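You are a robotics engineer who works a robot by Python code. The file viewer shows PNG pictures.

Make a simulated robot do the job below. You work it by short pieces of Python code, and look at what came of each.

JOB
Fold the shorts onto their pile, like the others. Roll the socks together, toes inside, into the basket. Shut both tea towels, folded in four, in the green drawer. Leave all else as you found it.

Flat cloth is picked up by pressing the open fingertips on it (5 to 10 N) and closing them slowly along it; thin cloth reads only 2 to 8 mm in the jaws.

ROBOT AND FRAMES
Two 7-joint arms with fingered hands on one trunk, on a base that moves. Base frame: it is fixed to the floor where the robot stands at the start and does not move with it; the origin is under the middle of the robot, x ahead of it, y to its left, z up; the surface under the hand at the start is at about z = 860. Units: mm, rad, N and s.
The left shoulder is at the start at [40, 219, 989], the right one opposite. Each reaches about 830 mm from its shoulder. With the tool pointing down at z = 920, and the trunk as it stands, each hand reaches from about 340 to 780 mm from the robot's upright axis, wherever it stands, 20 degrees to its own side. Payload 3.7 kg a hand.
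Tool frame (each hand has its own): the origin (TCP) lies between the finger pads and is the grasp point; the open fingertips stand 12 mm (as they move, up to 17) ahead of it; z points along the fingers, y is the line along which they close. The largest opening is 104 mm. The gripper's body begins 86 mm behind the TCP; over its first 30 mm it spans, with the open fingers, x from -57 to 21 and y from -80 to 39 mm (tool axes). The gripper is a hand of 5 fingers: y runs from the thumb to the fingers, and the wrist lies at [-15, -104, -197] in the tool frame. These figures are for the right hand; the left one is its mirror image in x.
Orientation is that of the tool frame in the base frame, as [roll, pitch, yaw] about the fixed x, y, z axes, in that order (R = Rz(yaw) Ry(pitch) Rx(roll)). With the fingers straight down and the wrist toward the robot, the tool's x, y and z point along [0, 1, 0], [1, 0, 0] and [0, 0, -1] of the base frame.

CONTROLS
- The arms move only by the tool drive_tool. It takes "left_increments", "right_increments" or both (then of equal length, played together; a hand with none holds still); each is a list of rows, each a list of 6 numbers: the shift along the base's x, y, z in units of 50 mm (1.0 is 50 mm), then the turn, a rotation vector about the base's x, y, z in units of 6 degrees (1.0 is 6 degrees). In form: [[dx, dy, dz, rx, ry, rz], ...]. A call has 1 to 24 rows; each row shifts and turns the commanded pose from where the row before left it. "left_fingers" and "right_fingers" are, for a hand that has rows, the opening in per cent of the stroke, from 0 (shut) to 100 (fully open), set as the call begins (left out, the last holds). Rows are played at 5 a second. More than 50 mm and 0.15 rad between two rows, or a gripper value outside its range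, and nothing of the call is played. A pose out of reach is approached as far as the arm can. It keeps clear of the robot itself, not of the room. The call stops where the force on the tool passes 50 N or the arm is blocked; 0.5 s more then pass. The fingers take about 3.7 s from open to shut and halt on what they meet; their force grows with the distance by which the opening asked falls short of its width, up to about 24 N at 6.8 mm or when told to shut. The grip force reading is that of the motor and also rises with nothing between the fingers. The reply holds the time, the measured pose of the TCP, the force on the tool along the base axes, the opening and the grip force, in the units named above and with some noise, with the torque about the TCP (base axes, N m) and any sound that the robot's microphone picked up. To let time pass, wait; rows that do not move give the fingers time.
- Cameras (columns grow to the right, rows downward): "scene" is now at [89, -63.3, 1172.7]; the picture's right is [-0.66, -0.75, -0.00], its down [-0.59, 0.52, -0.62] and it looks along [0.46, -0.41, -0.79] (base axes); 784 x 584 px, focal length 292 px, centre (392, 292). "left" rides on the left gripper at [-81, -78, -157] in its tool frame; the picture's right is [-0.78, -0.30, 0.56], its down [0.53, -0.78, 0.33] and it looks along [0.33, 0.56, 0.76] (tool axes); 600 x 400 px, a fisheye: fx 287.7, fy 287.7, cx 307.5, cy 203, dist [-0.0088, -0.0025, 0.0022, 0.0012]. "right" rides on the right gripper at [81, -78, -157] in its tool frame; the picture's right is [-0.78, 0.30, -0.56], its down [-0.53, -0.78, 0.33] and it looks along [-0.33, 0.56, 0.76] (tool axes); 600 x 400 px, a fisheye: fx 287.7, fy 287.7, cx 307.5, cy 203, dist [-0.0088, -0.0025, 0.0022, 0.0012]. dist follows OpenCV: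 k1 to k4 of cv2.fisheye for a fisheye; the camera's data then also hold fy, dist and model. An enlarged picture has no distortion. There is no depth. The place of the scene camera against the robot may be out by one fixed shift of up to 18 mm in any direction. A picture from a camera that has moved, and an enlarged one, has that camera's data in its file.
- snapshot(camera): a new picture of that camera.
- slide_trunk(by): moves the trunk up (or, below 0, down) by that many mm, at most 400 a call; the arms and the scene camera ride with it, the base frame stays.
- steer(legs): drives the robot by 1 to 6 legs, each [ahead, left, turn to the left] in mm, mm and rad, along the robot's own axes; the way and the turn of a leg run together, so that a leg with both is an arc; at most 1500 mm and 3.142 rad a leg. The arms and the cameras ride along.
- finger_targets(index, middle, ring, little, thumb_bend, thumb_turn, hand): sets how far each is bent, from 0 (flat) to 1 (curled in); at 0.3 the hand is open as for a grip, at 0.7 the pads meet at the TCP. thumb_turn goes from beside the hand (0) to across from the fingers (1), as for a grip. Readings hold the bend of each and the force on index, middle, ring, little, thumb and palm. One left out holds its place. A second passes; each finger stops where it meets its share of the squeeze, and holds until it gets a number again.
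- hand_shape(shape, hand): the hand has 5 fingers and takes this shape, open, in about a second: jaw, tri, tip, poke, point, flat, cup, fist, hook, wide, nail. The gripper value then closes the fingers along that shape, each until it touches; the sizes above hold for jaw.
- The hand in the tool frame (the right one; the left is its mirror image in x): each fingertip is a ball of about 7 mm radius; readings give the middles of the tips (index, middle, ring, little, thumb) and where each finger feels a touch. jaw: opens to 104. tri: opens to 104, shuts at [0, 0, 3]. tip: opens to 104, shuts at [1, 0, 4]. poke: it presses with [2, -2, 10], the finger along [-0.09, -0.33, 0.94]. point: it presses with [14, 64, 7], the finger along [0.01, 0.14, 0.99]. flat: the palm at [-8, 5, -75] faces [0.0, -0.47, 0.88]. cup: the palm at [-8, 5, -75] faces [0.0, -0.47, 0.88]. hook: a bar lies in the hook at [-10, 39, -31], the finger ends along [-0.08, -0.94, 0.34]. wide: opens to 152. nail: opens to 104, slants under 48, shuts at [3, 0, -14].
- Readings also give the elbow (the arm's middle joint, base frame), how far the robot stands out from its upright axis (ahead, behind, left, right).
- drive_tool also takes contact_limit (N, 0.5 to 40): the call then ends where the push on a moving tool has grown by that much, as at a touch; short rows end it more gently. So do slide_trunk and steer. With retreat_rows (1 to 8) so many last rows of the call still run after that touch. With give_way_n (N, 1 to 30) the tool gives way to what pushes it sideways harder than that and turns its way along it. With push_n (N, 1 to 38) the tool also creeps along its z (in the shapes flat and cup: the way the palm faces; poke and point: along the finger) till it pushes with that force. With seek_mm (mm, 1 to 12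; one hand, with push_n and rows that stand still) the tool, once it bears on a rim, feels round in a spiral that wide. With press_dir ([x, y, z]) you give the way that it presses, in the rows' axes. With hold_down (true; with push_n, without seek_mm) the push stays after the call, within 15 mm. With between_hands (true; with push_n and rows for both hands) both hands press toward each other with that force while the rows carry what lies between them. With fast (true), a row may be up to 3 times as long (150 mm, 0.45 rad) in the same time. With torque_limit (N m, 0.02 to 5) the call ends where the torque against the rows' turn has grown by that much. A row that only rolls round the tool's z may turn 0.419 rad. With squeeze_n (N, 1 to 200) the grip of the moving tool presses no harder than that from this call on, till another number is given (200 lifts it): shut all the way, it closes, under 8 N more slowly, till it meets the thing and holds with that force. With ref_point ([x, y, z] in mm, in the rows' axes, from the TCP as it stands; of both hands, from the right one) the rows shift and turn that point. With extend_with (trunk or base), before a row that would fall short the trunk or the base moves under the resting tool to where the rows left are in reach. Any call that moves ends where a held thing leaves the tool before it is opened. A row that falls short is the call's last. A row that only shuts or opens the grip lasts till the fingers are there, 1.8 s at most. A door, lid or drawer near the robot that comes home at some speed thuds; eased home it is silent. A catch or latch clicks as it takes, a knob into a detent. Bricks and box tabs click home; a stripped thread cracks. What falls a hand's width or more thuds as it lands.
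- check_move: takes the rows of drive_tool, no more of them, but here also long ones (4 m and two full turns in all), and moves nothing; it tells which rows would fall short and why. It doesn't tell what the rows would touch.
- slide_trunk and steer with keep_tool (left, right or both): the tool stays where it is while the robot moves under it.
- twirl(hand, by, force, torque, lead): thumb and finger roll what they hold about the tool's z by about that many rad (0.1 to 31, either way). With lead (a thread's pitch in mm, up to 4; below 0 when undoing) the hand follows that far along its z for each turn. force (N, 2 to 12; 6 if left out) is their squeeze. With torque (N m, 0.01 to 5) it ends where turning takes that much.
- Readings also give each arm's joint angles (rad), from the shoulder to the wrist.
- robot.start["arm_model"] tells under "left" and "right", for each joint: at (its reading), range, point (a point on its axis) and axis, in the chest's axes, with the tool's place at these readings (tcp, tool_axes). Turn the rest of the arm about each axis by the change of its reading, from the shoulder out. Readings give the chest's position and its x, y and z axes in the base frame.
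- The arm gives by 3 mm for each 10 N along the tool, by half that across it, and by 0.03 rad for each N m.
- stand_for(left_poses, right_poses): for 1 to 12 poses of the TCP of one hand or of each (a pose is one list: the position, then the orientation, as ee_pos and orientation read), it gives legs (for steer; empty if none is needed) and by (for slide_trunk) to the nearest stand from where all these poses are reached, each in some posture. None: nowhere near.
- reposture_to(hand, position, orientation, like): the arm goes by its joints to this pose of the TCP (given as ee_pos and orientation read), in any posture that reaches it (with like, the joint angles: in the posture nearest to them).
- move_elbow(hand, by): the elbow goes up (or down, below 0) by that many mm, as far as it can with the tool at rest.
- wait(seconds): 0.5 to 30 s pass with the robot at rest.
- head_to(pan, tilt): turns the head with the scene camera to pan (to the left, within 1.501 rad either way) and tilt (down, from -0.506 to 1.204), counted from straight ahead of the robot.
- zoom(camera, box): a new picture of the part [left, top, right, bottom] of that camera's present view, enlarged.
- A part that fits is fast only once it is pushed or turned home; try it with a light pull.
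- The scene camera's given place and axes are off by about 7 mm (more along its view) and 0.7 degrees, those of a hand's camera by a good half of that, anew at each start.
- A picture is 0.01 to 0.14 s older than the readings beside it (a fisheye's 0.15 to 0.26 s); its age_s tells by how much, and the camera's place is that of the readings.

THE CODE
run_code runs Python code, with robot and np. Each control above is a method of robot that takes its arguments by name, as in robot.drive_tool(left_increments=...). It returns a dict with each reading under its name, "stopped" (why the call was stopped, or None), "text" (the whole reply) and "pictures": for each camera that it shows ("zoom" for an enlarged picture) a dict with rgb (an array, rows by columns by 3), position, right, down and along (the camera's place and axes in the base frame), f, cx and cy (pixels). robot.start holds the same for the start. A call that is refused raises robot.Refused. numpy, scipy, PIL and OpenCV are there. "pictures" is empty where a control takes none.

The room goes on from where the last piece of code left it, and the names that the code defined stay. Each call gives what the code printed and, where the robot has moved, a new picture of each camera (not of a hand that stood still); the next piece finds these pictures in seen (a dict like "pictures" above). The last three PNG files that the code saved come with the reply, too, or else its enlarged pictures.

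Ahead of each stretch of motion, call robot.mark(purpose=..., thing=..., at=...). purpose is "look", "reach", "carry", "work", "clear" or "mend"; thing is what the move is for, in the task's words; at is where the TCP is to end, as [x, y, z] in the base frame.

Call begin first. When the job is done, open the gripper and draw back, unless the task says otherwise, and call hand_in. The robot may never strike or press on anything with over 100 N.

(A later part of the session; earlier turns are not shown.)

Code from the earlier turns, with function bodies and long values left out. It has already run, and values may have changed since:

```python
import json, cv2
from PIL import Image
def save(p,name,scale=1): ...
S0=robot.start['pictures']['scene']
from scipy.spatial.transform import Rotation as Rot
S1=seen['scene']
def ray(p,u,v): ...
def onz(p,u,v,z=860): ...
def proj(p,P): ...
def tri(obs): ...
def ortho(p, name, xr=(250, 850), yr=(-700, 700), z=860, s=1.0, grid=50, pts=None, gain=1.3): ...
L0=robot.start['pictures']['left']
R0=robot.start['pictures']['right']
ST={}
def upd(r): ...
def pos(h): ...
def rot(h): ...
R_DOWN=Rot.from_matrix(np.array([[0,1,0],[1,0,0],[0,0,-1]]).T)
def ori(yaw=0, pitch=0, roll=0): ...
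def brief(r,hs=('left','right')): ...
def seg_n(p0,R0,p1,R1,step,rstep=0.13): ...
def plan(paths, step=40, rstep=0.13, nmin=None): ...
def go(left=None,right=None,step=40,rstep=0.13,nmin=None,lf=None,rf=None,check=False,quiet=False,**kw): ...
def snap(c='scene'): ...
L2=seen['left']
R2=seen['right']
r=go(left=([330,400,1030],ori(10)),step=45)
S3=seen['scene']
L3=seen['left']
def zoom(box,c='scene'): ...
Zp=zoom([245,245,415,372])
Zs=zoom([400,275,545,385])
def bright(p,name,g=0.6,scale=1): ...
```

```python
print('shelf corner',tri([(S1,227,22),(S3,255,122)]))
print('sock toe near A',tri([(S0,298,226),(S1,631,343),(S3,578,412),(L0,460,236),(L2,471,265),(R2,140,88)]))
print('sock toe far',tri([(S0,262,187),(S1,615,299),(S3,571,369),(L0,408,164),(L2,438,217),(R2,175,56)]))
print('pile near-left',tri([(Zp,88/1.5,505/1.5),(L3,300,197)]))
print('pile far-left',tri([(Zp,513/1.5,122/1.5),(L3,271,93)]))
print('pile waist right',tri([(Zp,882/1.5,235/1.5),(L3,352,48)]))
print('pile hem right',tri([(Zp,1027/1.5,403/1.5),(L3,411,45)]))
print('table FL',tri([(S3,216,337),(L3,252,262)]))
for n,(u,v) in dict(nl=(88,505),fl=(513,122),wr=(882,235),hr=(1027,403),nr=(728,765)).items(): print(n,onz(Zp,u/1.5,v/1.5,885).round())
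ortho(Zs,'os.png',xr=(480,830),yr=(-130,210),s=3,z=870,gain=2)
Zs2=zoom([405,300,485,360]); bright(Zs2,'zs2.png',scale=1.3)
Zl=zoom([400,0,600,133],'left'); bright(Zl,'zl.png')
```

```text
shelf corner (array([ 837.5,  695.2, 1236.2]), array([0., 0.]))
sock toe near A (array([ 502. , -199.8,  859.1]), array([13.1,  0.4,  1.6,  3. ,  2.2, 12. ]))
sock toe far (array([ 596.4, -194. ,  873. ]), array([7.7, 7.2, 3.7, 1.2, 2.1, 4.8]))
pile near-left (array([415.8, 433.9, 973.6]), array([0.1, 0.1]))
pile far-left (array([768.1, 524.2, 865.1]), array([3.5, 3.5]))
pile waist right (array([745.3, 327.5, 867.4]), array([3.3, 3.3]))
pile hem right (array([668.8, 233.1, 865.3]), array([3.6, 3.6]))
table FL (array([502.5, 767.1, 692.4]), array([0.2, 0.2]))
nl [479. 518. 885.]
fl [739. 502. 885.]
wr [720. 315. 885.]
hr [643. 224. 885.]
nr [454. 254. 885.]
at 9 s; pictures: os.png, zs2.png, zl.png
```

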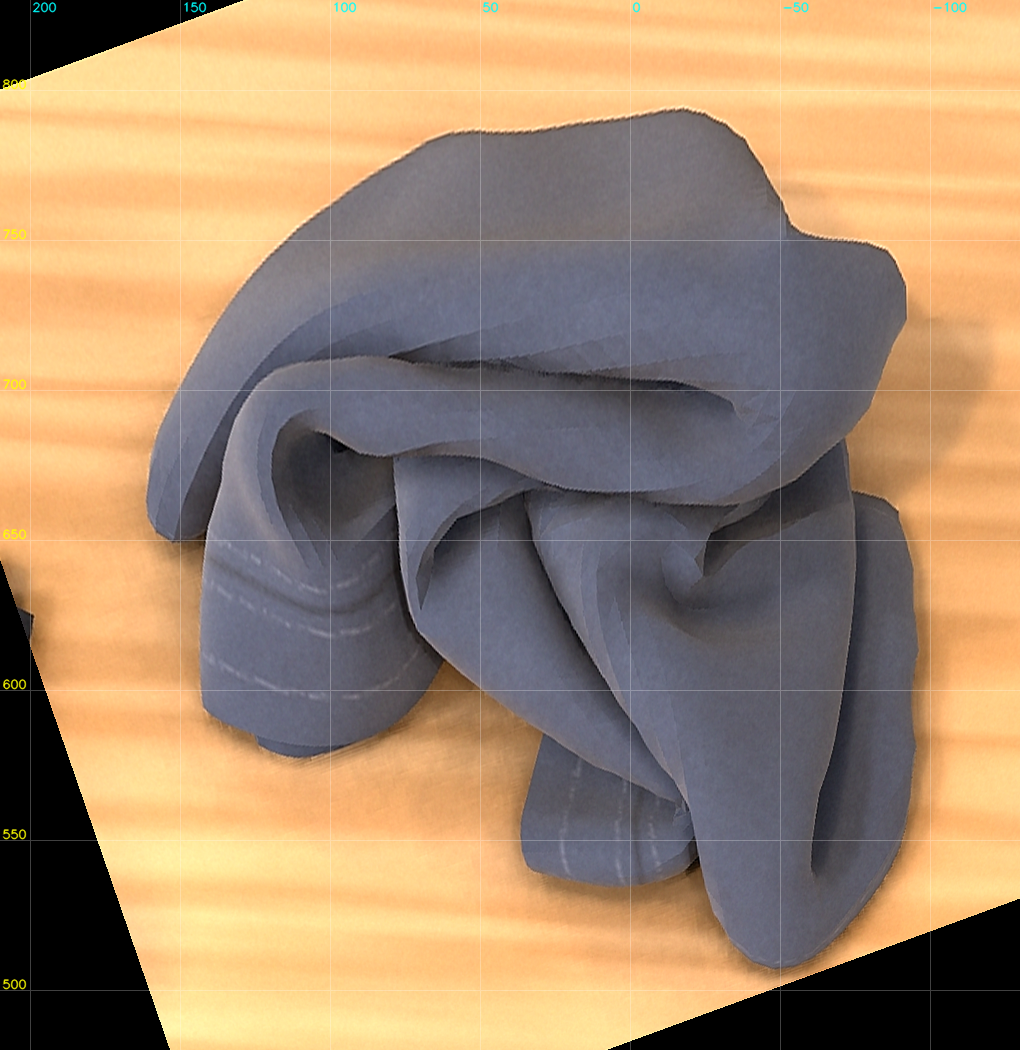

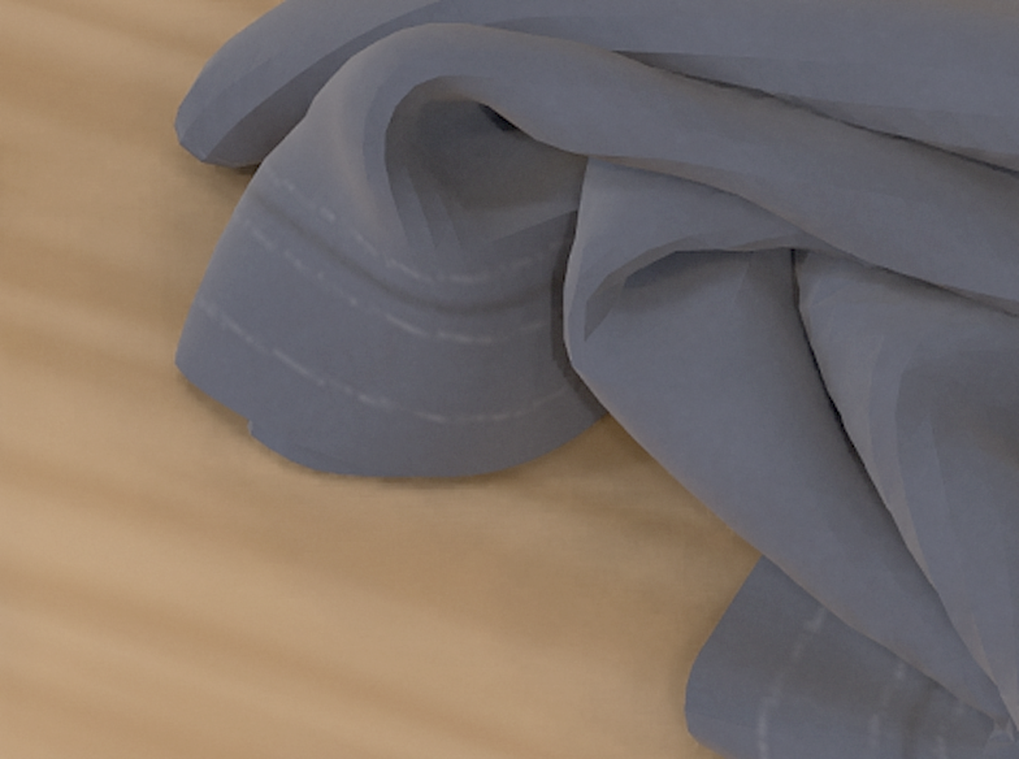

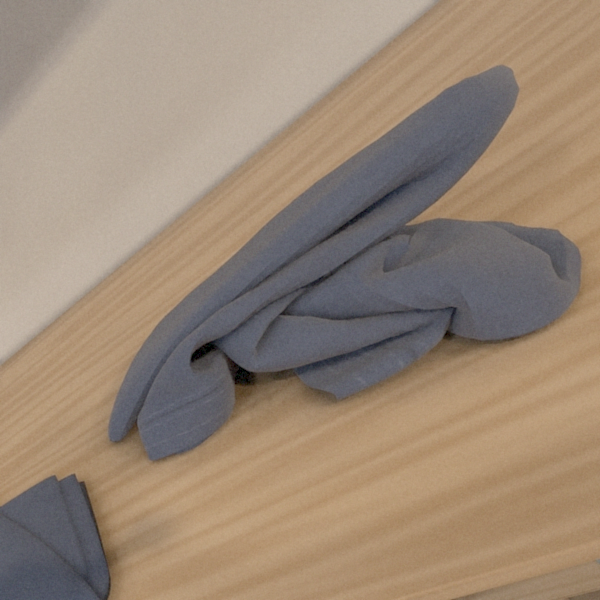

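```python
print(ST['stands out'],ST['robot x, y, heading'],ST['trunk travel left (down, up)'],ST['chest position'])
print('cornerA',tri([(Zs,159/1.5,428/1.5),(Zl,153,460)]))
print('cornerB',tri([(Zs,482/1.5,655/1.5),(Zl,338,400)]))
print('left tip',tri([(Zs,165/1.5,292/1.5),(Zl,113,440)]))
print('right tip',tri([(Zs,982/1.5,315/1.5),(Zl,508,68)]))
print('near lobe',tri([(Zs,805/1.5,858/1.5),(Zl,572,305)]))
print('leg FL bottom',onz(S1,318,405,0),onz(S3,326,428,0))
print('leg FR bottom',onz(S0,436,356,0))
print('desk leg',onz(S3,276,466,0),onz(S1,263,447,0))
print('base front',tri([(S1,392,558),(S3,392,571)]),[onz(S3,392,571,z).round() for z in (100,200,300)])
print('yellow',tri([(S0,157,455),(S1,360,385)]),'blue',tri([(S0,383,323),(S1,598,490)]))
print('shelf edge',[onz(S3,u,v,1236).round() for u,v in [(255,122),(500,144),(780,172)]])
print('table front',[onz(S3,u,v,860).round() for u,v in [(216,336),(400,425),(690,570)]],onz(S0,505,193,860))
print('handle',tri([(S0,380,304),(S1,665,505),(S3,594,545),(R0,73,140),(R2,91,207)]),tri([(S0,440,272),(R0,172,226),(R2,155,260)]))
save(S0,'a.png',2);save(R2,'b.png',2)
```

```text
[400.0, 330.0, 590.0, 540.0] [-1.1, 0.4, 0.005] [-426.0, 45.0] [-0.7, 0.2, 1188.7]
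cornerA (array([611.3, 145.5, 854.4]), array([2.2, 2.2]))
cornerB (array([550.1,  34.5, 862.8]), array([0.8, 0.8]))
left tip (array([669.6, 160.7, 858.5]), array([4.1, 4.1]))
right tip (array([642.8, -71.8, 951.8]), array([4.6, 4.6]))
near lobe (array([512.8, -54.5, 870. ]), array([3.8, 3.8]))
leg FL bottom [622.64069189 563.26483964   0.        ] [618.04943312 554.26345193   0.        ]
leg FR bottom [ 388.95209151 -580.74099346    0.        ]
desk leg [3.98489068e+02 6.74512331e+02 2.27373675e-13] [397.35345055 673.1360087    0.        ]
base front (array([231.1,  77. , 287.9]), array([0.4, 0.4])) [array([250.,  84., 100.]), array([240.,  81., 200.]), array([230.,  77., 300.])]
yellow (array([720.1, 398.3, 102.2]), array([1.7, 1.7])) blue (array([ 647. , -495.9,   61.1]), array([6.1, 6.1]))
shelf edge [array([ 838.,  696., 1236.]), array([ 826.,   53., 1236.]), array([ 798., -391., 1236.])]
table front [array([413., 595., 860.]), array([361., 109., 860.]), array([ 310., -316.,  860.])] [ 310.29597178 -537.29094115  860.        ]
handle (array([ 324.5, -234.3,  779.1]), array([8.1, 1.3, 3.8, 5.7, 6.1])) (array([ 314.3, -367.6,  771.1]), array([11. ,  6.1,  5. ]))
at 9 s; pictures: a.png, b.png
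```

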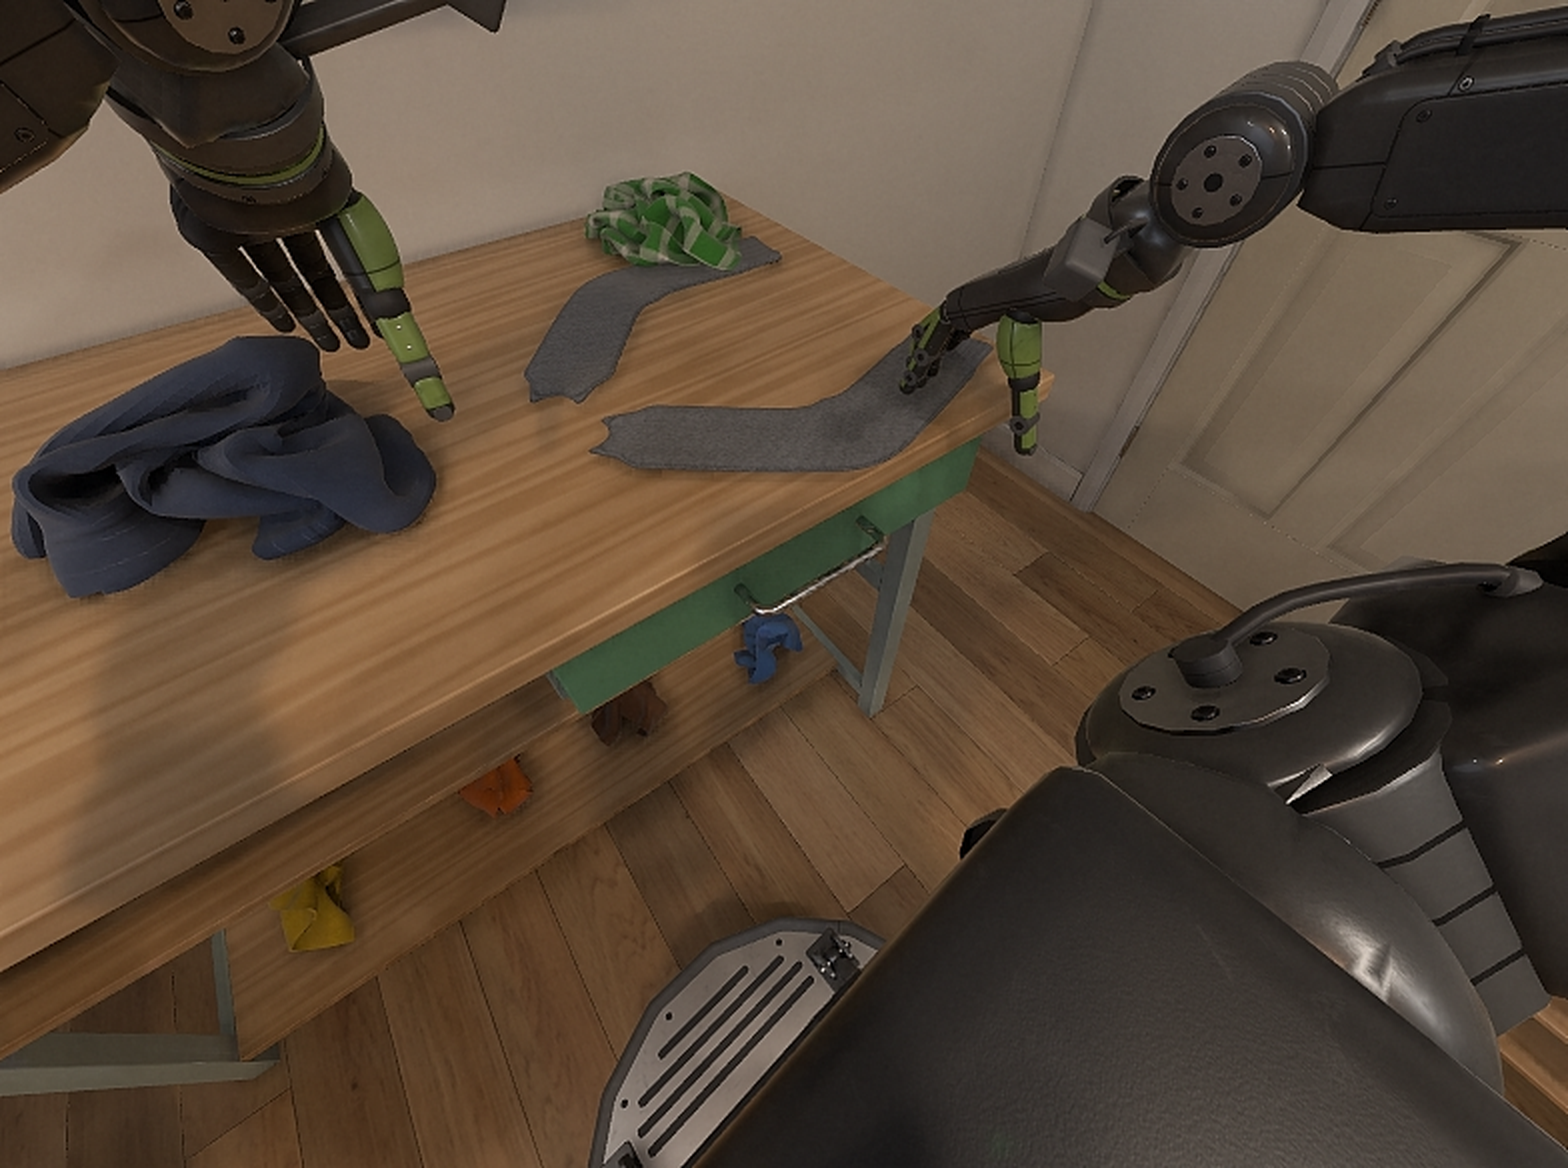

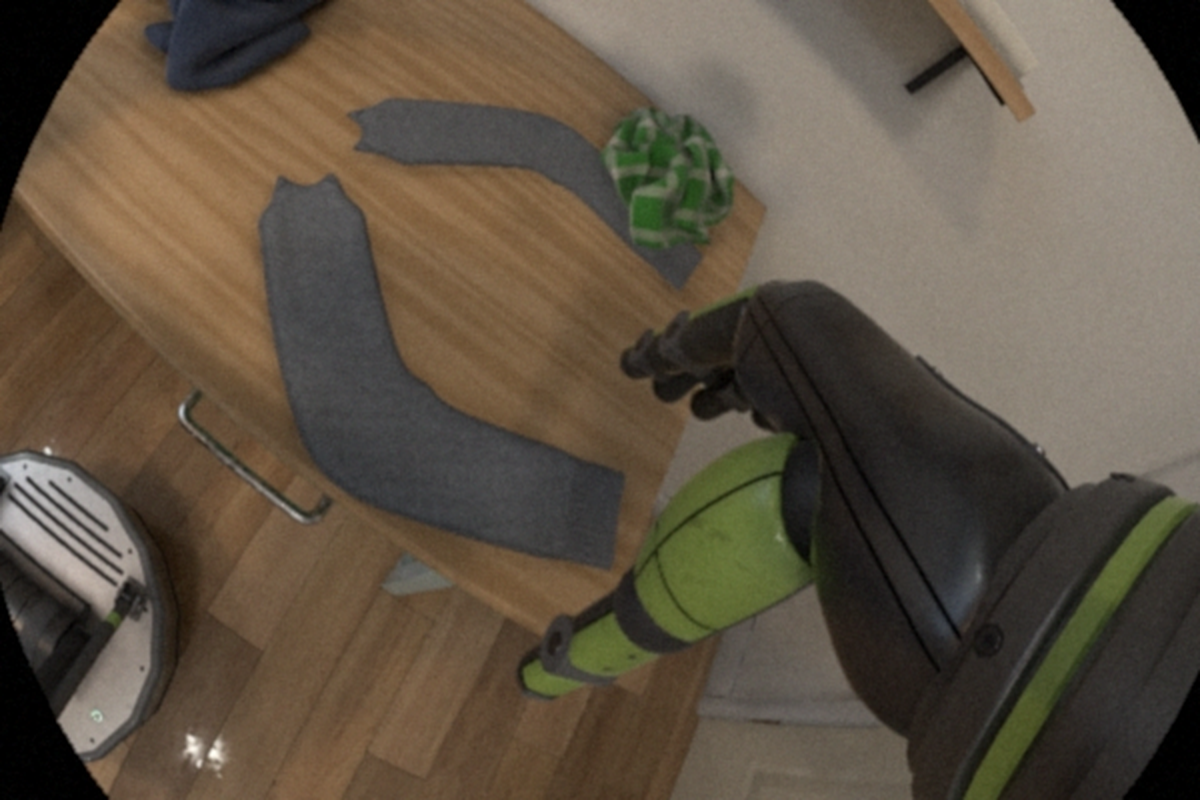

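```python
robot.mark(purpose='reach',thing='the shorts (left waist corner)',at=[612,125,875])
r=go(left=([600,125,945],ori(0)),step=35,lf=50)
print(ST['left_fingertips'])
def tips(h):
    return pos(h)+rot(h).apply(np.array(ST[h+'_fingertips']))
def marked(p,name,P,g=0.7,scale=1.5):
    im=(255*(p['rgb']/255.)**g).astype(np.uint8)
    im=cv2.resize(im,None,fx=scale,fy=scale,interpolation=cv2.INTER_CUBIC)
    for q in proj(p,P):
        if np.all(np.isfinite(q)): cv2.circle(im,(int(q[0]*scale),int(q[1]*scale)),4,(255,0,0),1)
    Image.fromarray(im).save(name)
def zoomat(P,half=60,c='scene',p=None):
    p=p or snap(c); u,v=proj(p,P)[0]; H,W=p['rgb'].shape[:2]
    hw=half; hh=half*(0.745 if c=='scene' else 1)
    u=np.clip(u,hw,W-hw); v=np.clip(v,hh,H-hh)
    return zoom([float(u-hw),float(v-hh),float(u+hw),float(v+hh)],c)
Za=zoomat([600,110,900],75); marked(Za,'a.png',tips('left'),scale=1.2)
Zb=zoomat([600,110,880],90,'left'); marked(Zb,'b.png',tips('left'),scale=1.2)
```

```text
t 11.5 stopped: None
  left [601.1, 124.0, 944.9] y [ 1.  0. -0.] z [-0.  0. -1.] F [0.0, 0.3, -0.1] w 51.9 gf 0.0 ff [0.0, 0.0, 0.0, 0.1, 0.0, 0.0] elb [317.1, 371.1, 1154.0]
[[-6.2, 33.1, 3.9], [10.8, 32.6, 3.5], [26.6, 34.0, 0.6], [43.0, 36.1, -12.5], [0.5, -33.5, 3.0]]
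at 12 s; pictures: scene, left, a.png, b.png
```

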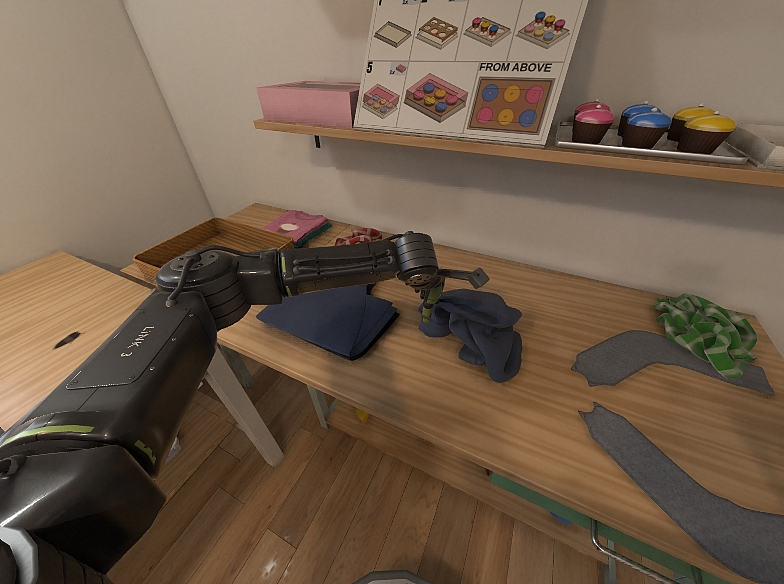

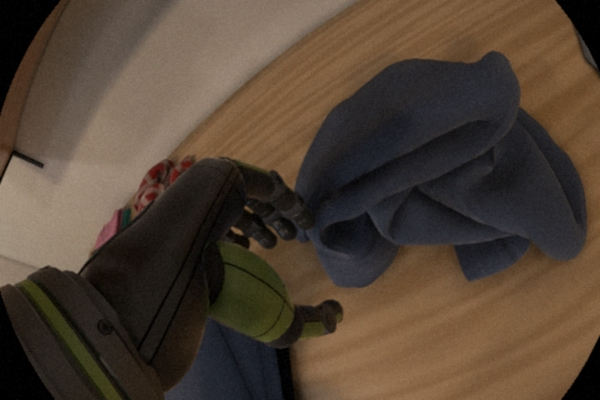

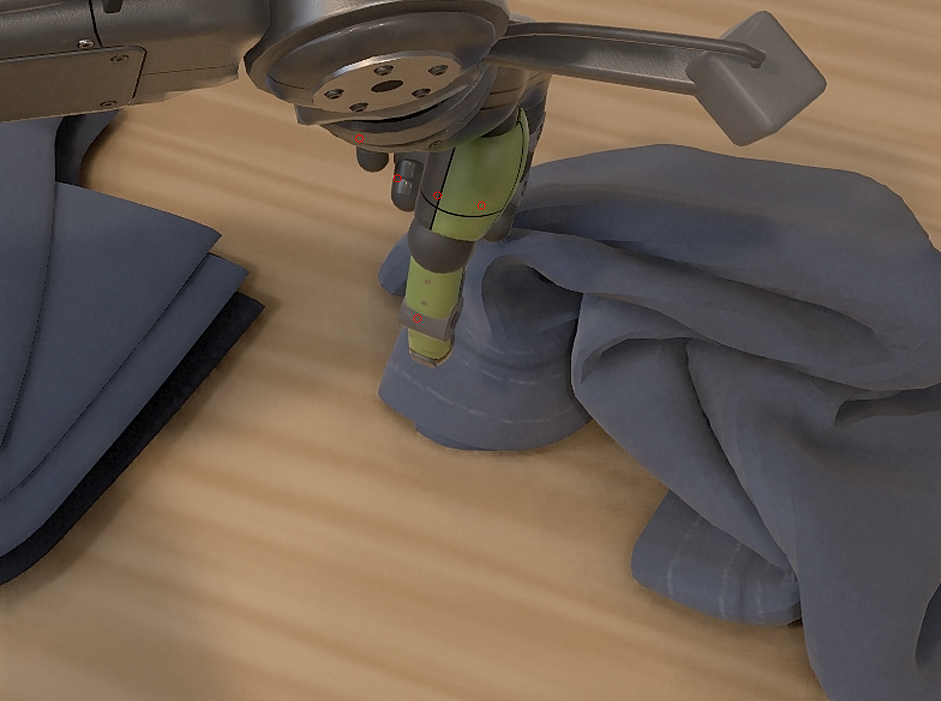

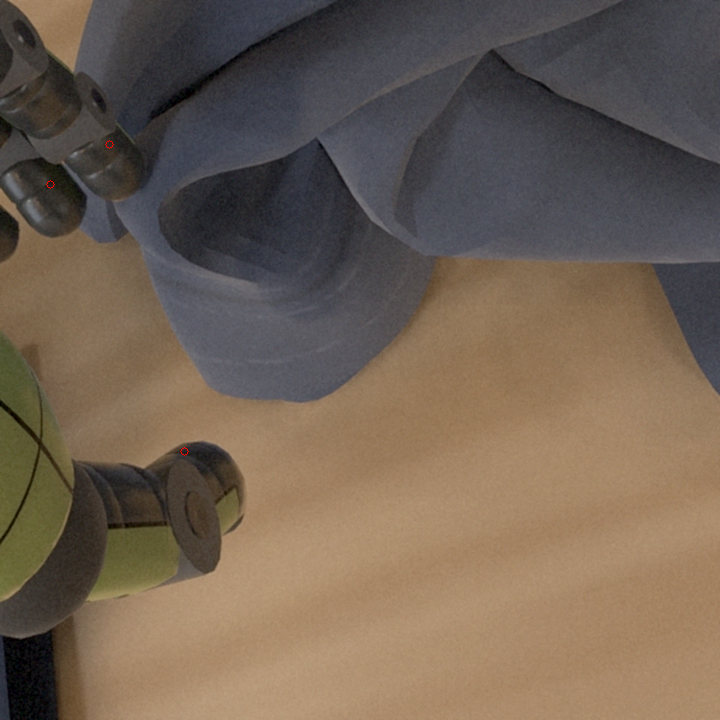

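```python
S4=seen['scene'];L4=seen['left']; tipsL4=tips('left')
views=dict(S0=S0,S1=S1,S3=S3,L0=L0,L2=L2,L3=L3,L4=L4,R0=R0,R2=R2)
F=dict(T1=[503,-200,860],T2=[533,-232,860],T3=[572,-228,860],T4=[602,-197,860],C1=[672,-568,860],C2=[750,-585,860],P1=[760,518,870],P2=[662,231,870],TR=[945,-655,858],TL=[405,600,858])
def montage(items,name,half=14,sc=5,cols=10):
    tiles=[]
    for lab,p,(u,v) in items:
        M=np.array([[sc,0,(half-u)*sc+ (sc-1)/2*0],[0,sc,(half-v)*sc]],float)
        t=cv2.warpAffine(p['rgb'],M,(2*half*sc,2*half*sc),flags=cv2.INTER_CUBIC)
        t=(255*(t/255.)**0.6).astype(np.uint8)
        c=half*sc
        cv2.drawMarker(t,(c,c),(255,0,0),cv2.MARKER_CROSS,8,1)
        cv2.putText(t,lab,(2,12),0,0.45,(255,255,0),1,cv2.LINE_AA); t[0]=0;t[:,0]=0
        tiles.append(t)
    while len(tiles)%cols: tiles.append(np.zeros_like(tiles[0]))
    Image.fromarray(np.vstack([np.hstack(tiles[i:i+cols]) for i in range(0,len(tiles),cols)])).save(name)
items=[]
for fn,P in F.items():
    for vn,p in views.items():
        u,v=proj(p,P)[0]
        if np.isfinite(u) and 3<u<p['rgb'].shape[1]-3 and 3<v<p['rgb'].shape[0]-3: items.append((fn+' '+vn,p,(u,v)))
print(len(items))
montage(items,'m.png',half=15,sc=5,cols=10)
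```

```text
54
at 12 s; pictures: m.png
```

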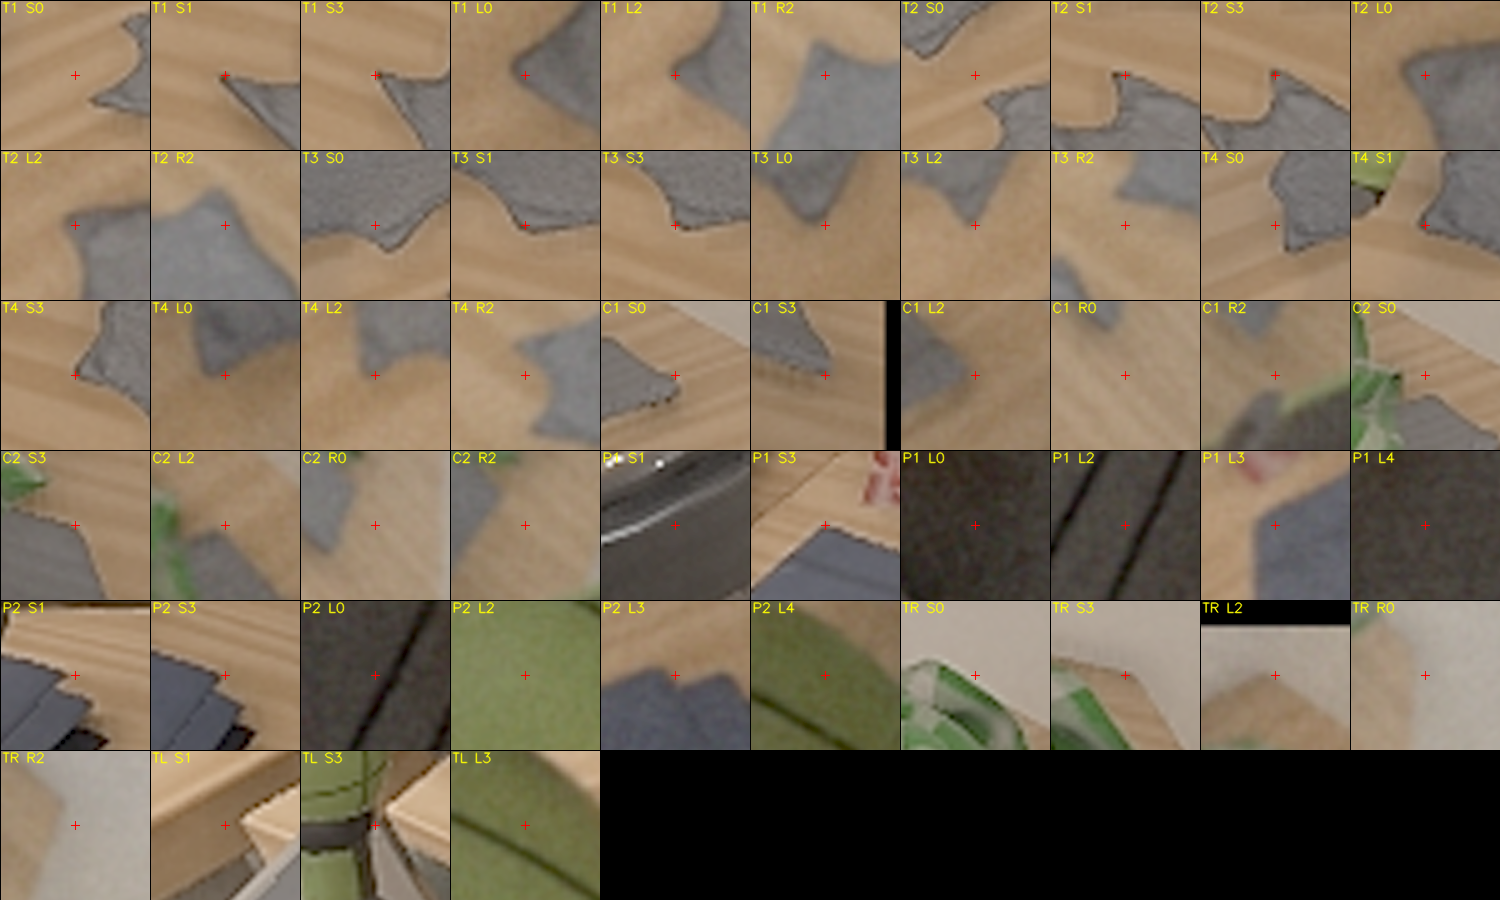

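```python
picks={'T1 S0':(90,101),'T1 S1':(221,78),'T1 S3':(378,73),'T1 L0':(510,68),'T1 L2':(670,71),'T1 R2':(817,38),'T2 S0':(984,100),'T2 S1':(1116,73),'T2 S3':(1274,71),'T2 L0':(1400,64),
'T2 L2':(65,218),'T2 R2':(214,187),'T3 S0':(390,252),'T3 S1':(527,234),'T3 S3':(678,231),'T3 L0':(812,226),'T3 L2':(972,226),'T3 R2':(1113,194),'T4 S0':(1287,252),'T4 S1':(1419,226),
'T4 S3':(75,375),'T4 L0':(206,377),'T4 L2':(365,376),'T4 R2':(515,344),'C1 S0':(683,390),'C1 S3':(833,372),'C1 L2':(976,371),'C1 R0':(1113,334),'C1 R2':(1262,338),'C2 S0':(1435,395),
'C2 S3':(77,524),'C2 L2':(218,530),'C2 R0':(356,485),'C2 R2':(502,490),'P1 S3':(826,525),'P1 L3':(1255,520),'P2 S1':(67,677),'P2 S3':(221,677),'P2 L3':(660,667),'TR S3':(1133,673),'TR L2':(1272,673),'TR R2':(66,800),'TL S1':(239,818),'TL S3':(383,813)}
OBS=[]
for lab,p,(u,v) in items:
    if lab in picks:
        a,b=picks[lab]; OBS.append((lab.split()[0],{'S':'scene','L':'left','R':'right'}[lab.split()[1][0]],p,u+(a%150-75)/5,v+(b%150-75)/5))
KN=[]  # known 3D points
for i,(u,v) in {4:(430,347),2:(404,197),3:(372,160),0:(497,228)}.items(): KN.append((tipsL4[i],'scene',Za,u/1.2,v/1.2))
for i,(u,v) in {0:(110,168),1:(50,205),4:(205,480)}.items(): KN.append((tipsL4[i],'left',Zb,u/1.2,v/1.2))
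s=robot.start
def tips_of(s,h): return np.array(s[h+'_ee_pos'])+Rot.from_euler('xyz',s[h+'_orientation']).apply(np.array(s[h+'_fingertips']))
Zr=zoom([240,160,420,360],'right'); marked(Zr,'b.png',tips('right'),scale=1.2)
montage([('Rth',S0,proj(S0,tips_of(s,'right')[4])[0]),('Rix',S0,proj(S0,tips_of(s,'right')[0])[0])]+[('L%d'%i,S0,proj(S0,tips_of(s,'left')[i])[0]) for i in (0,1,4)]+[('L%d'%i,S1,proj(S1,tips_of(s,'left')[i])[0]) for i in (0,1,4)],'m.png',half=15,sc=8,cols=4)
```

```text
at 12 s; pictures: b.png, m.png
```

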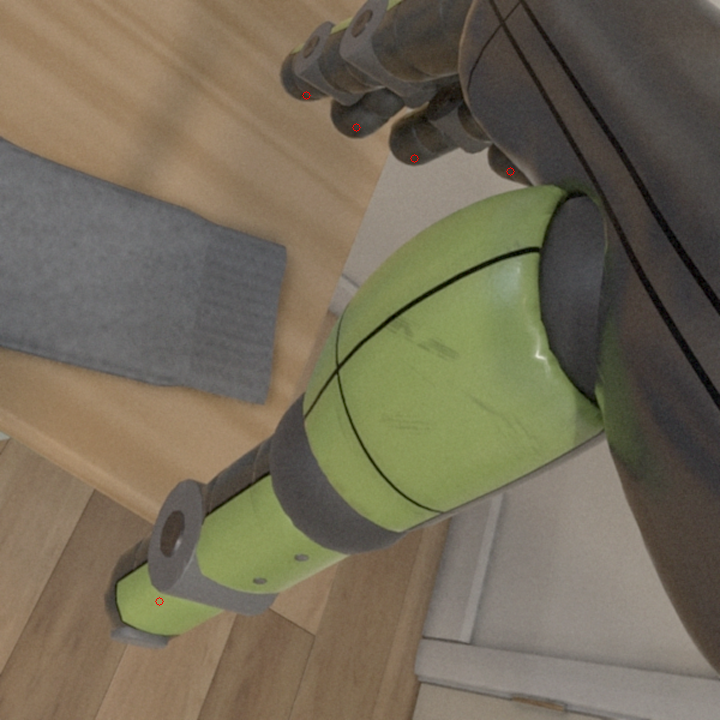

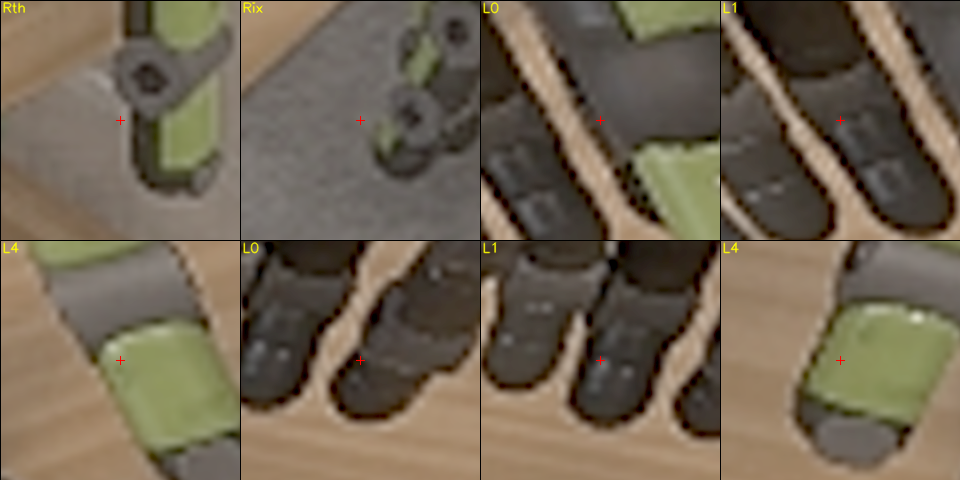

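```python
from scipy.optimize import least_squares
KN=KN[:7]
for h,i,p,(du,dv) in [('right',4,S0,(52,32)),('right',0,S0,(42,28)),('left',1,S0,(72,75)),('left',0,S1,(8,27)),('left',1,S1,(6,32)),('left',4,S1,(12,55))]:
    P=tips_of(s,h)[i]; u,v=proj(p,P)[0]; KN.append((P,'scene',p,u+du/8,v+dv/8))
for i,(u,v) in {0:(305,76),1:(357,112),2:(415,140),4:(148,600)}.items(): KN.append((tips('right')[i],'right',Zr,u/1.2,v/1.2))
def corr(p,c,par):
    a=par[c]; M=np.array([p['right'],p['down'],p['along']]).T
    M2=M@Rot.from_rotvec(a[:3]).as_matrix()
    q=dict(p); q['position']=np.array(p['position'])+M@a[3:6]+(a[6:9] if len(a)>6 else 0)
    q['right'],q['down'],q['along']=M2.T; q['fixed']=True; return q
def fit():
    names=sorted(set(o[0] for o in OBS))
    def unpack(x): return {'scene':x[:9],'left':x[9:15],'right':x[15:21]},dict(zip(names,x[21:].reshape(-1,3)))
    def res(x):
        par,PT=unpack(x); e=[]
        for n,c,p,u,v in OBS:
            q=corr(p,c,par); e+=list(np.cross(ray(q,u,v),PT[n]-q['position'])/2.0)
        for P,c,p,u,v in KN:
            q=corr(p,c,par); e+=list(np.cross(ray(q,u,v),P-q['position'])/(3.0 if c=='scene' else 1.5))
        for n in names:
            if n[0] in 'TC' and n not in('TR','TL'): e.append((PT[n][2]-PT['T1'][2])/2)
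        e+=list(x[:3]/0.01)+list(x[3:6]/6)+list(x[6:9]/9)+list(x[9:12]/0.006)+list(x[12:15]/3.5)+list(x[15:18]/0.006)+list(x[18:21]/3.5)
        return np.array(e)
    x0=np.r_[np.zeros(21),np.ravel([F[n] for n in names])]
    so=least_squares(res,x0,loss='soft_l1',x_scale=np.r_[[.01]*3,[5]*6,[.01]*3,[5]*3,[.01]*3,[5]*3,[5]*(3*len(names))])
    par,PT=unpack(so.x); print('rms',np.sqrt(np.mean(so.fun**2)))
    for k in par: print(k,np.degrees(par[k][:3]).round(2),par[k][3:].round(1))
    for k in PT: print(k,PT[k].round(1))
    return par
PAR=fit()
def fx(p,c): return p if p.get('fixed') else corr(p,c,PAR)
def snap(c='scene'): return fx(robot.snapshot(camera=c)['pictures'][c],c)
def zoom(box,c='scene'): return fx(robot.zoom(camera=c,box=box)['pictures']['zoom'],c)
print('A',tri([(fx(Za,'scene'),379/1.2,394/1.2),(fx(Zb,'left'),212/1.2,390/1.2),(fx(Zl,'left'),153,460)]))
print('B',tri([(fx(Zs,'scene'),484/1.5,660/1.5),(fx(L4,'left'),469,280),(fx(Zl,'left'),338,400)]))
print('hollow',tri([(fx(Za,'scene'),515/1.2,262/1.2),(fx(Zb,'left'),178/1.2,185/1.2)]))
ortho(fx(L4,'left'),'a.png',xr=(480,800),yr=(-130,210),s=3,z=865,gain=2)
```

```text
rms 0.36116159366747874
scene [-0.11 -0.44  0.4 ] [-2.1 -0.4 -2.8  9.7 -0.8  4.6]
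left [-0.  -0.2  0.2] [-0.2 -3.6  4.9]
right [-0.43  0.21  0.23] [0.3 2.3 4.9]
C1 [ 676.8 -562.9  860.5]
C2 [ 752.1 -575.9  859.8]
P1 [763.3 523.  878.1]
P2 [662.5 237.5 876.9]
T1 [ 510.7 -196.7  859.6]
T2 [ 542.  -227.5  859.2]
T3 [ 577.4 -224.6  859.3]
T4 [ 609.2 -192.3  859.4]
TL [420.2 614.9 861.4]
TR [ 952.  -652.7  855.1]
A (array([607.6, 151.4, 863. ]), array([1.9, 1.5, 1.3]))
B (array([552.2,  41. , 865.4]), array([1.7, 1.6, 1. ]))
hollow (array([621.7, 106.4, 938.3]), array([0.8, 0.8]))
at 12 s; pictures: a.png
```

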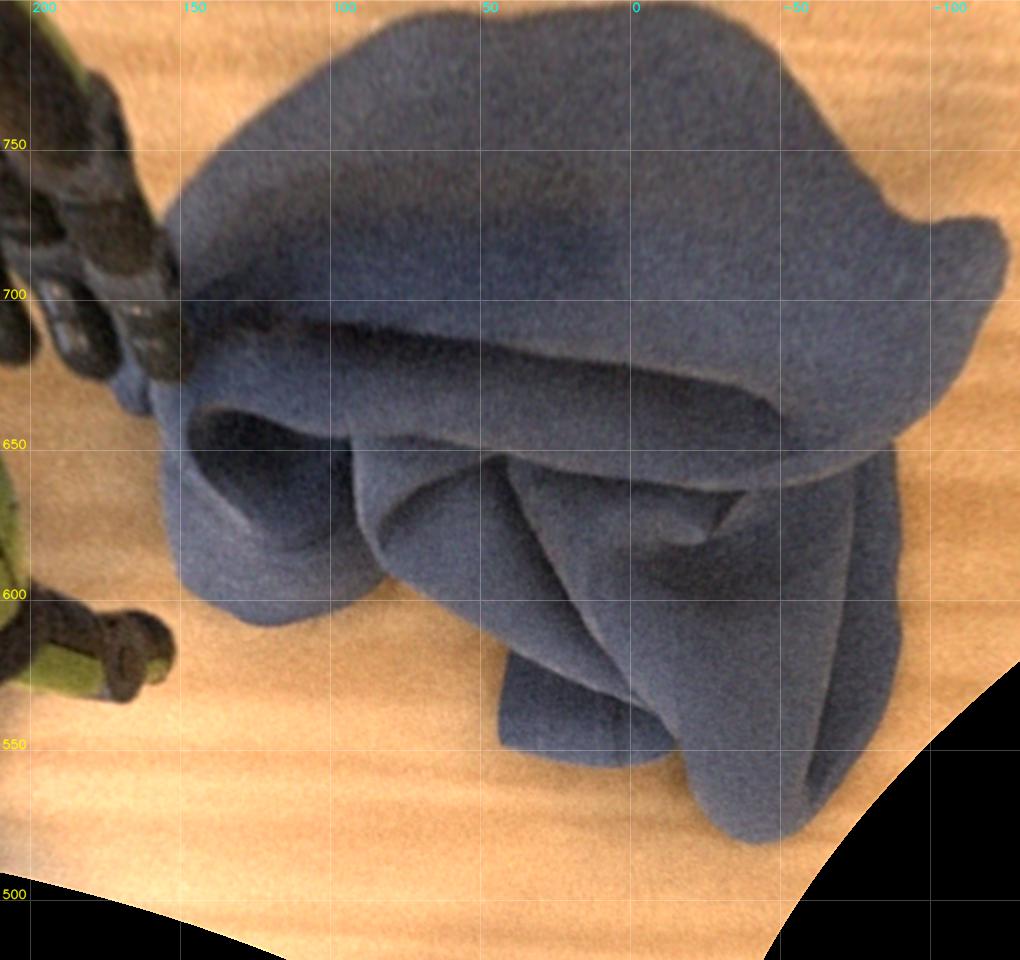

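```python
robot.mark(purpose='reach',thing='the shorts (left waist corner)',at=[603,128,870])
r=go(left=([603,128,866],ori(0)),step=12,contact_limit=4)
Z6=[[0]*6]
def pinch(hands,n=10,push=6,to=0,**kw):
    a={}
    for h in hands: a[h+'_increments']=Z6*n; a[h+'_fingers']=to
    if push: a['push_n']=push
    r=upd(robot.drive_tool(**a,**kw)); brief(r,hands); return r
Zb=zoomat(pos('left'),90,'left'); marked(Zb,'b.png',tips('left'),scale=1.0)
```

```text
t 15.2 stopped: stopped in row 7 (left hand): the force on the tool changed by as much as was asked; the commanded pose now lies on the row's line, as far along as the tool got
  left [604.6, 127.4, 878.1] y [1.   0.   0.01] z [ 0.01 -0.   -1.  ] F [-0.6, 0.5, 3.1] w 51.7 gf 0.0 ff [0.0, 0.0, 0.0, 0.0, 0.1, 0.1] elb [312.9, 367.0, 1122.8]
at 15 s; pictures: scene, left, b.png
```

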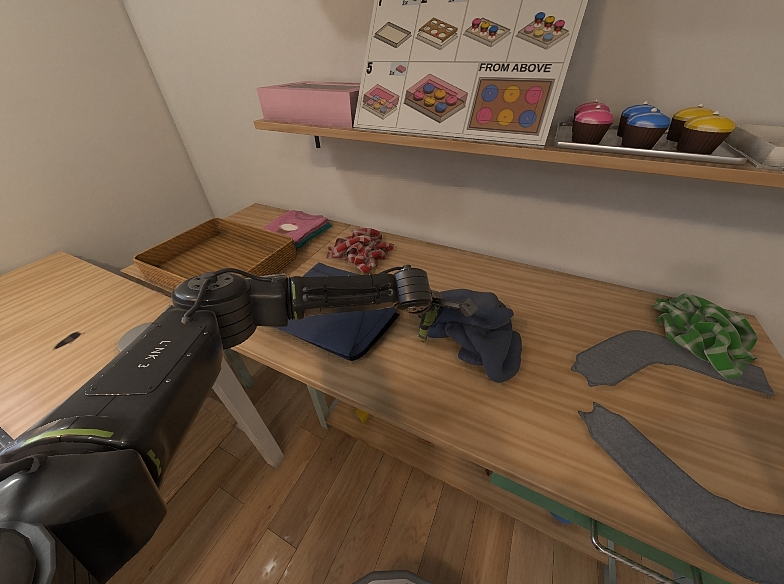

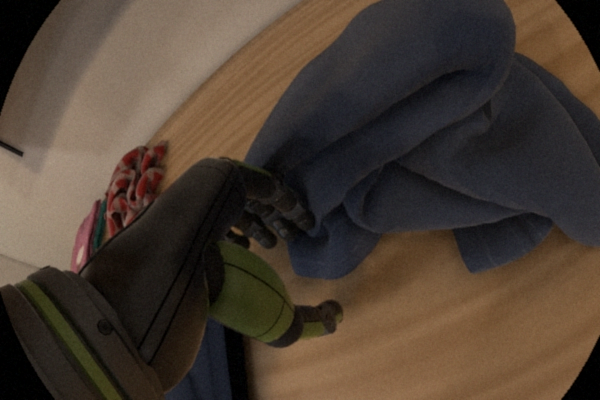

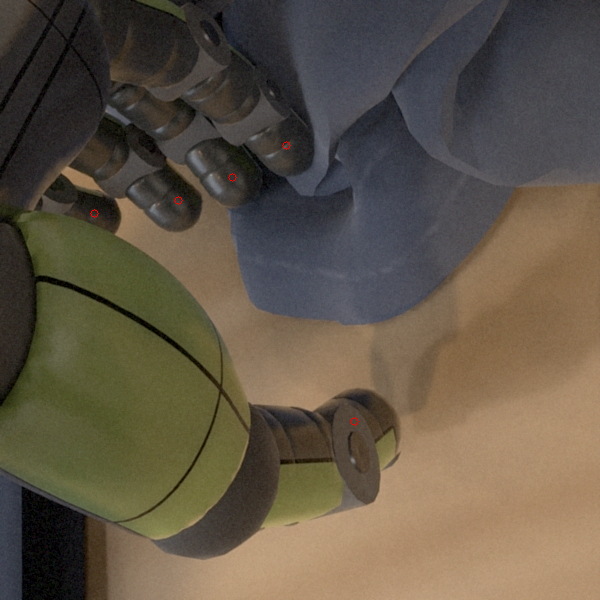

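```python
robot.mark(purpose='mend',thing='the shorts (left waist corner)',at=[578,131,905])
r=go(left=[([603,130,908],ori(0)),([574,131,905],ori(0))],step=16)
Zb=zoomat(pos('left'),90,'left'); marked(Zb,'b.png',tips('left'),scale=1.0)
Za=zoomat([600,110,900],66); marked(Za,'a.png',tips('left'),scale=1.0)
```

```text
t 16.6 stopped: None
  left [573.7, 130.8, 904.2] y [ 1.    0.   -0.01] z [-0.01 -0.01 -1.  ] F [0.0, -0.2, -0.2] w 52.4 gf 0.1 ff [0.0, 0.0, 0.0, 0.0, 0.1, 0.0] elb [304.1, 388.1, 1133.0]
at 17 s; pictures: scene, left, b.png, a.png
```

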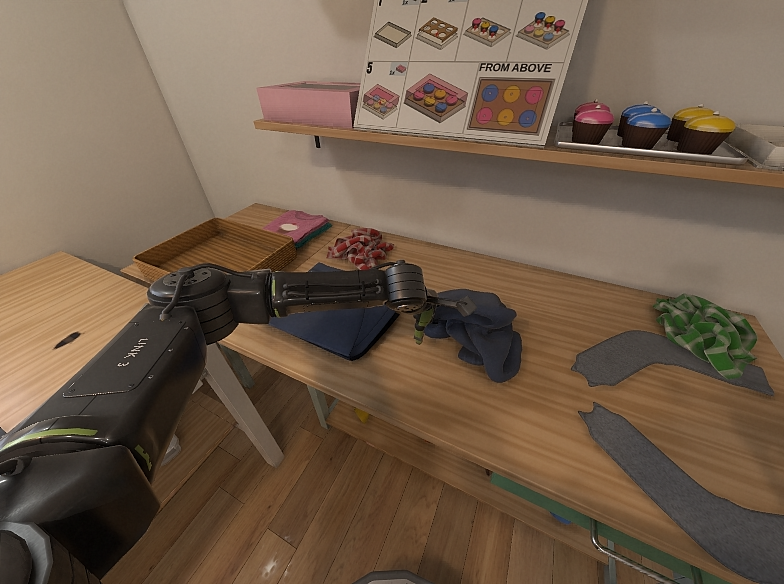

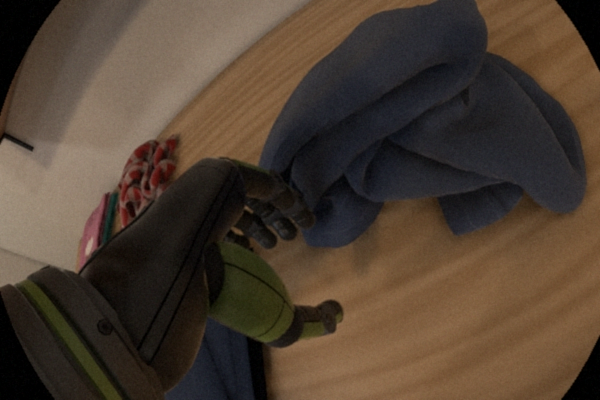

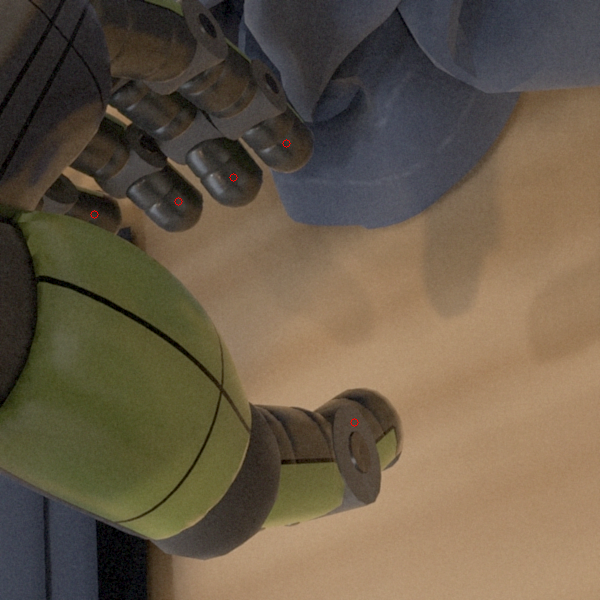

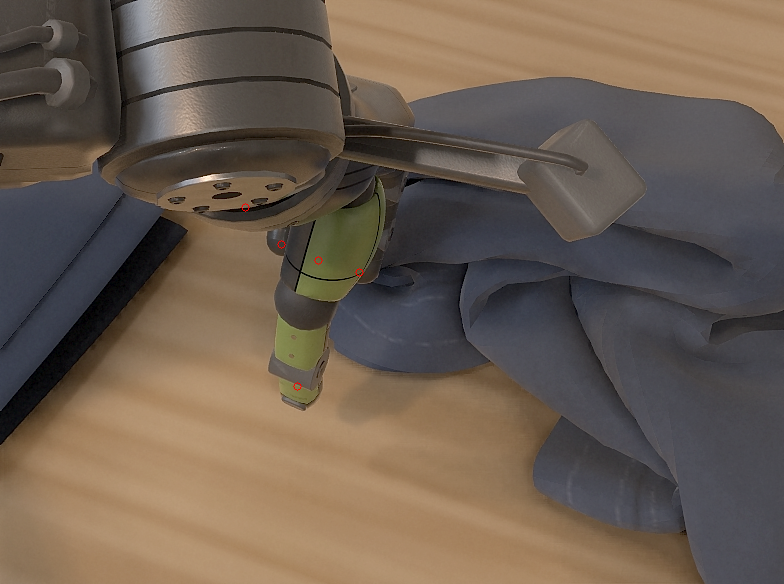

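```python
p=snap('left'); print(onz(Zb,315,122,870).round(),onz(Zb,290,220,862).round(),onz(Zb,375,228,860).round())
robot.mark(purpose='reach',thing='the shorts (left waist corner)',at=[586,130,870])
r=go(left=[([580,130,882],ori(0)),([586,130,866],ori(0))],step=12,contact_limit=4)
Zb=zoomat(pos('left'),70,'left'); marked(Zb,'a.png',tips('left'),scale=1.0)
r=pinch(['left'],n=10,push=7)
print(ST['left_fingertips'])
Zb=zoomat(pos('left'),70,'left'); marked(Zb,'b.png',tips('left'),scale=1.0)
```

```text
[627. 128. 870.] [608. 150. 862.] [593. 127. 860.]
t 18.9 stopped: stopped in row 4 (left hand): the force on the tool changed by as much as was asked; the commanded pose now lies on the row's line, as far along as the tool got
  left [584.2, 129.6, 873.1] y [ 1.   -0.01  0.  ] z [ 0. -0. -1.] F [-1.0, 0.2, 3.1] w 51.3 gf 0.1 ff [0.0, 0.0, 0.1, 0.0, 0.0, 0.0] elb [306.1, 379.0, 1118.9]
t 22.8 stopped: None
  left [584.1, 130.5, 871.3] y [ 1.   -0.01  0.01] z [ 0.01  0.01 -1.  ] F [0.3, 1.5, 7.2] w 0.0 gf 23.8 ff [0.0, 0.0, 0.0, 0.0, 0.0, 0.0] elb [305.7, 378.1, 1118.1]
[[-7.8, 0.7, 3.5], [7.6, 1.1, 5.3], [27.4, -0.1, 1.3], [42.8, 0.9, -12.5], [-0.3, -1.2, 3.0]]
at 23 s; pictures: scene, left, a.png, b.png
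```

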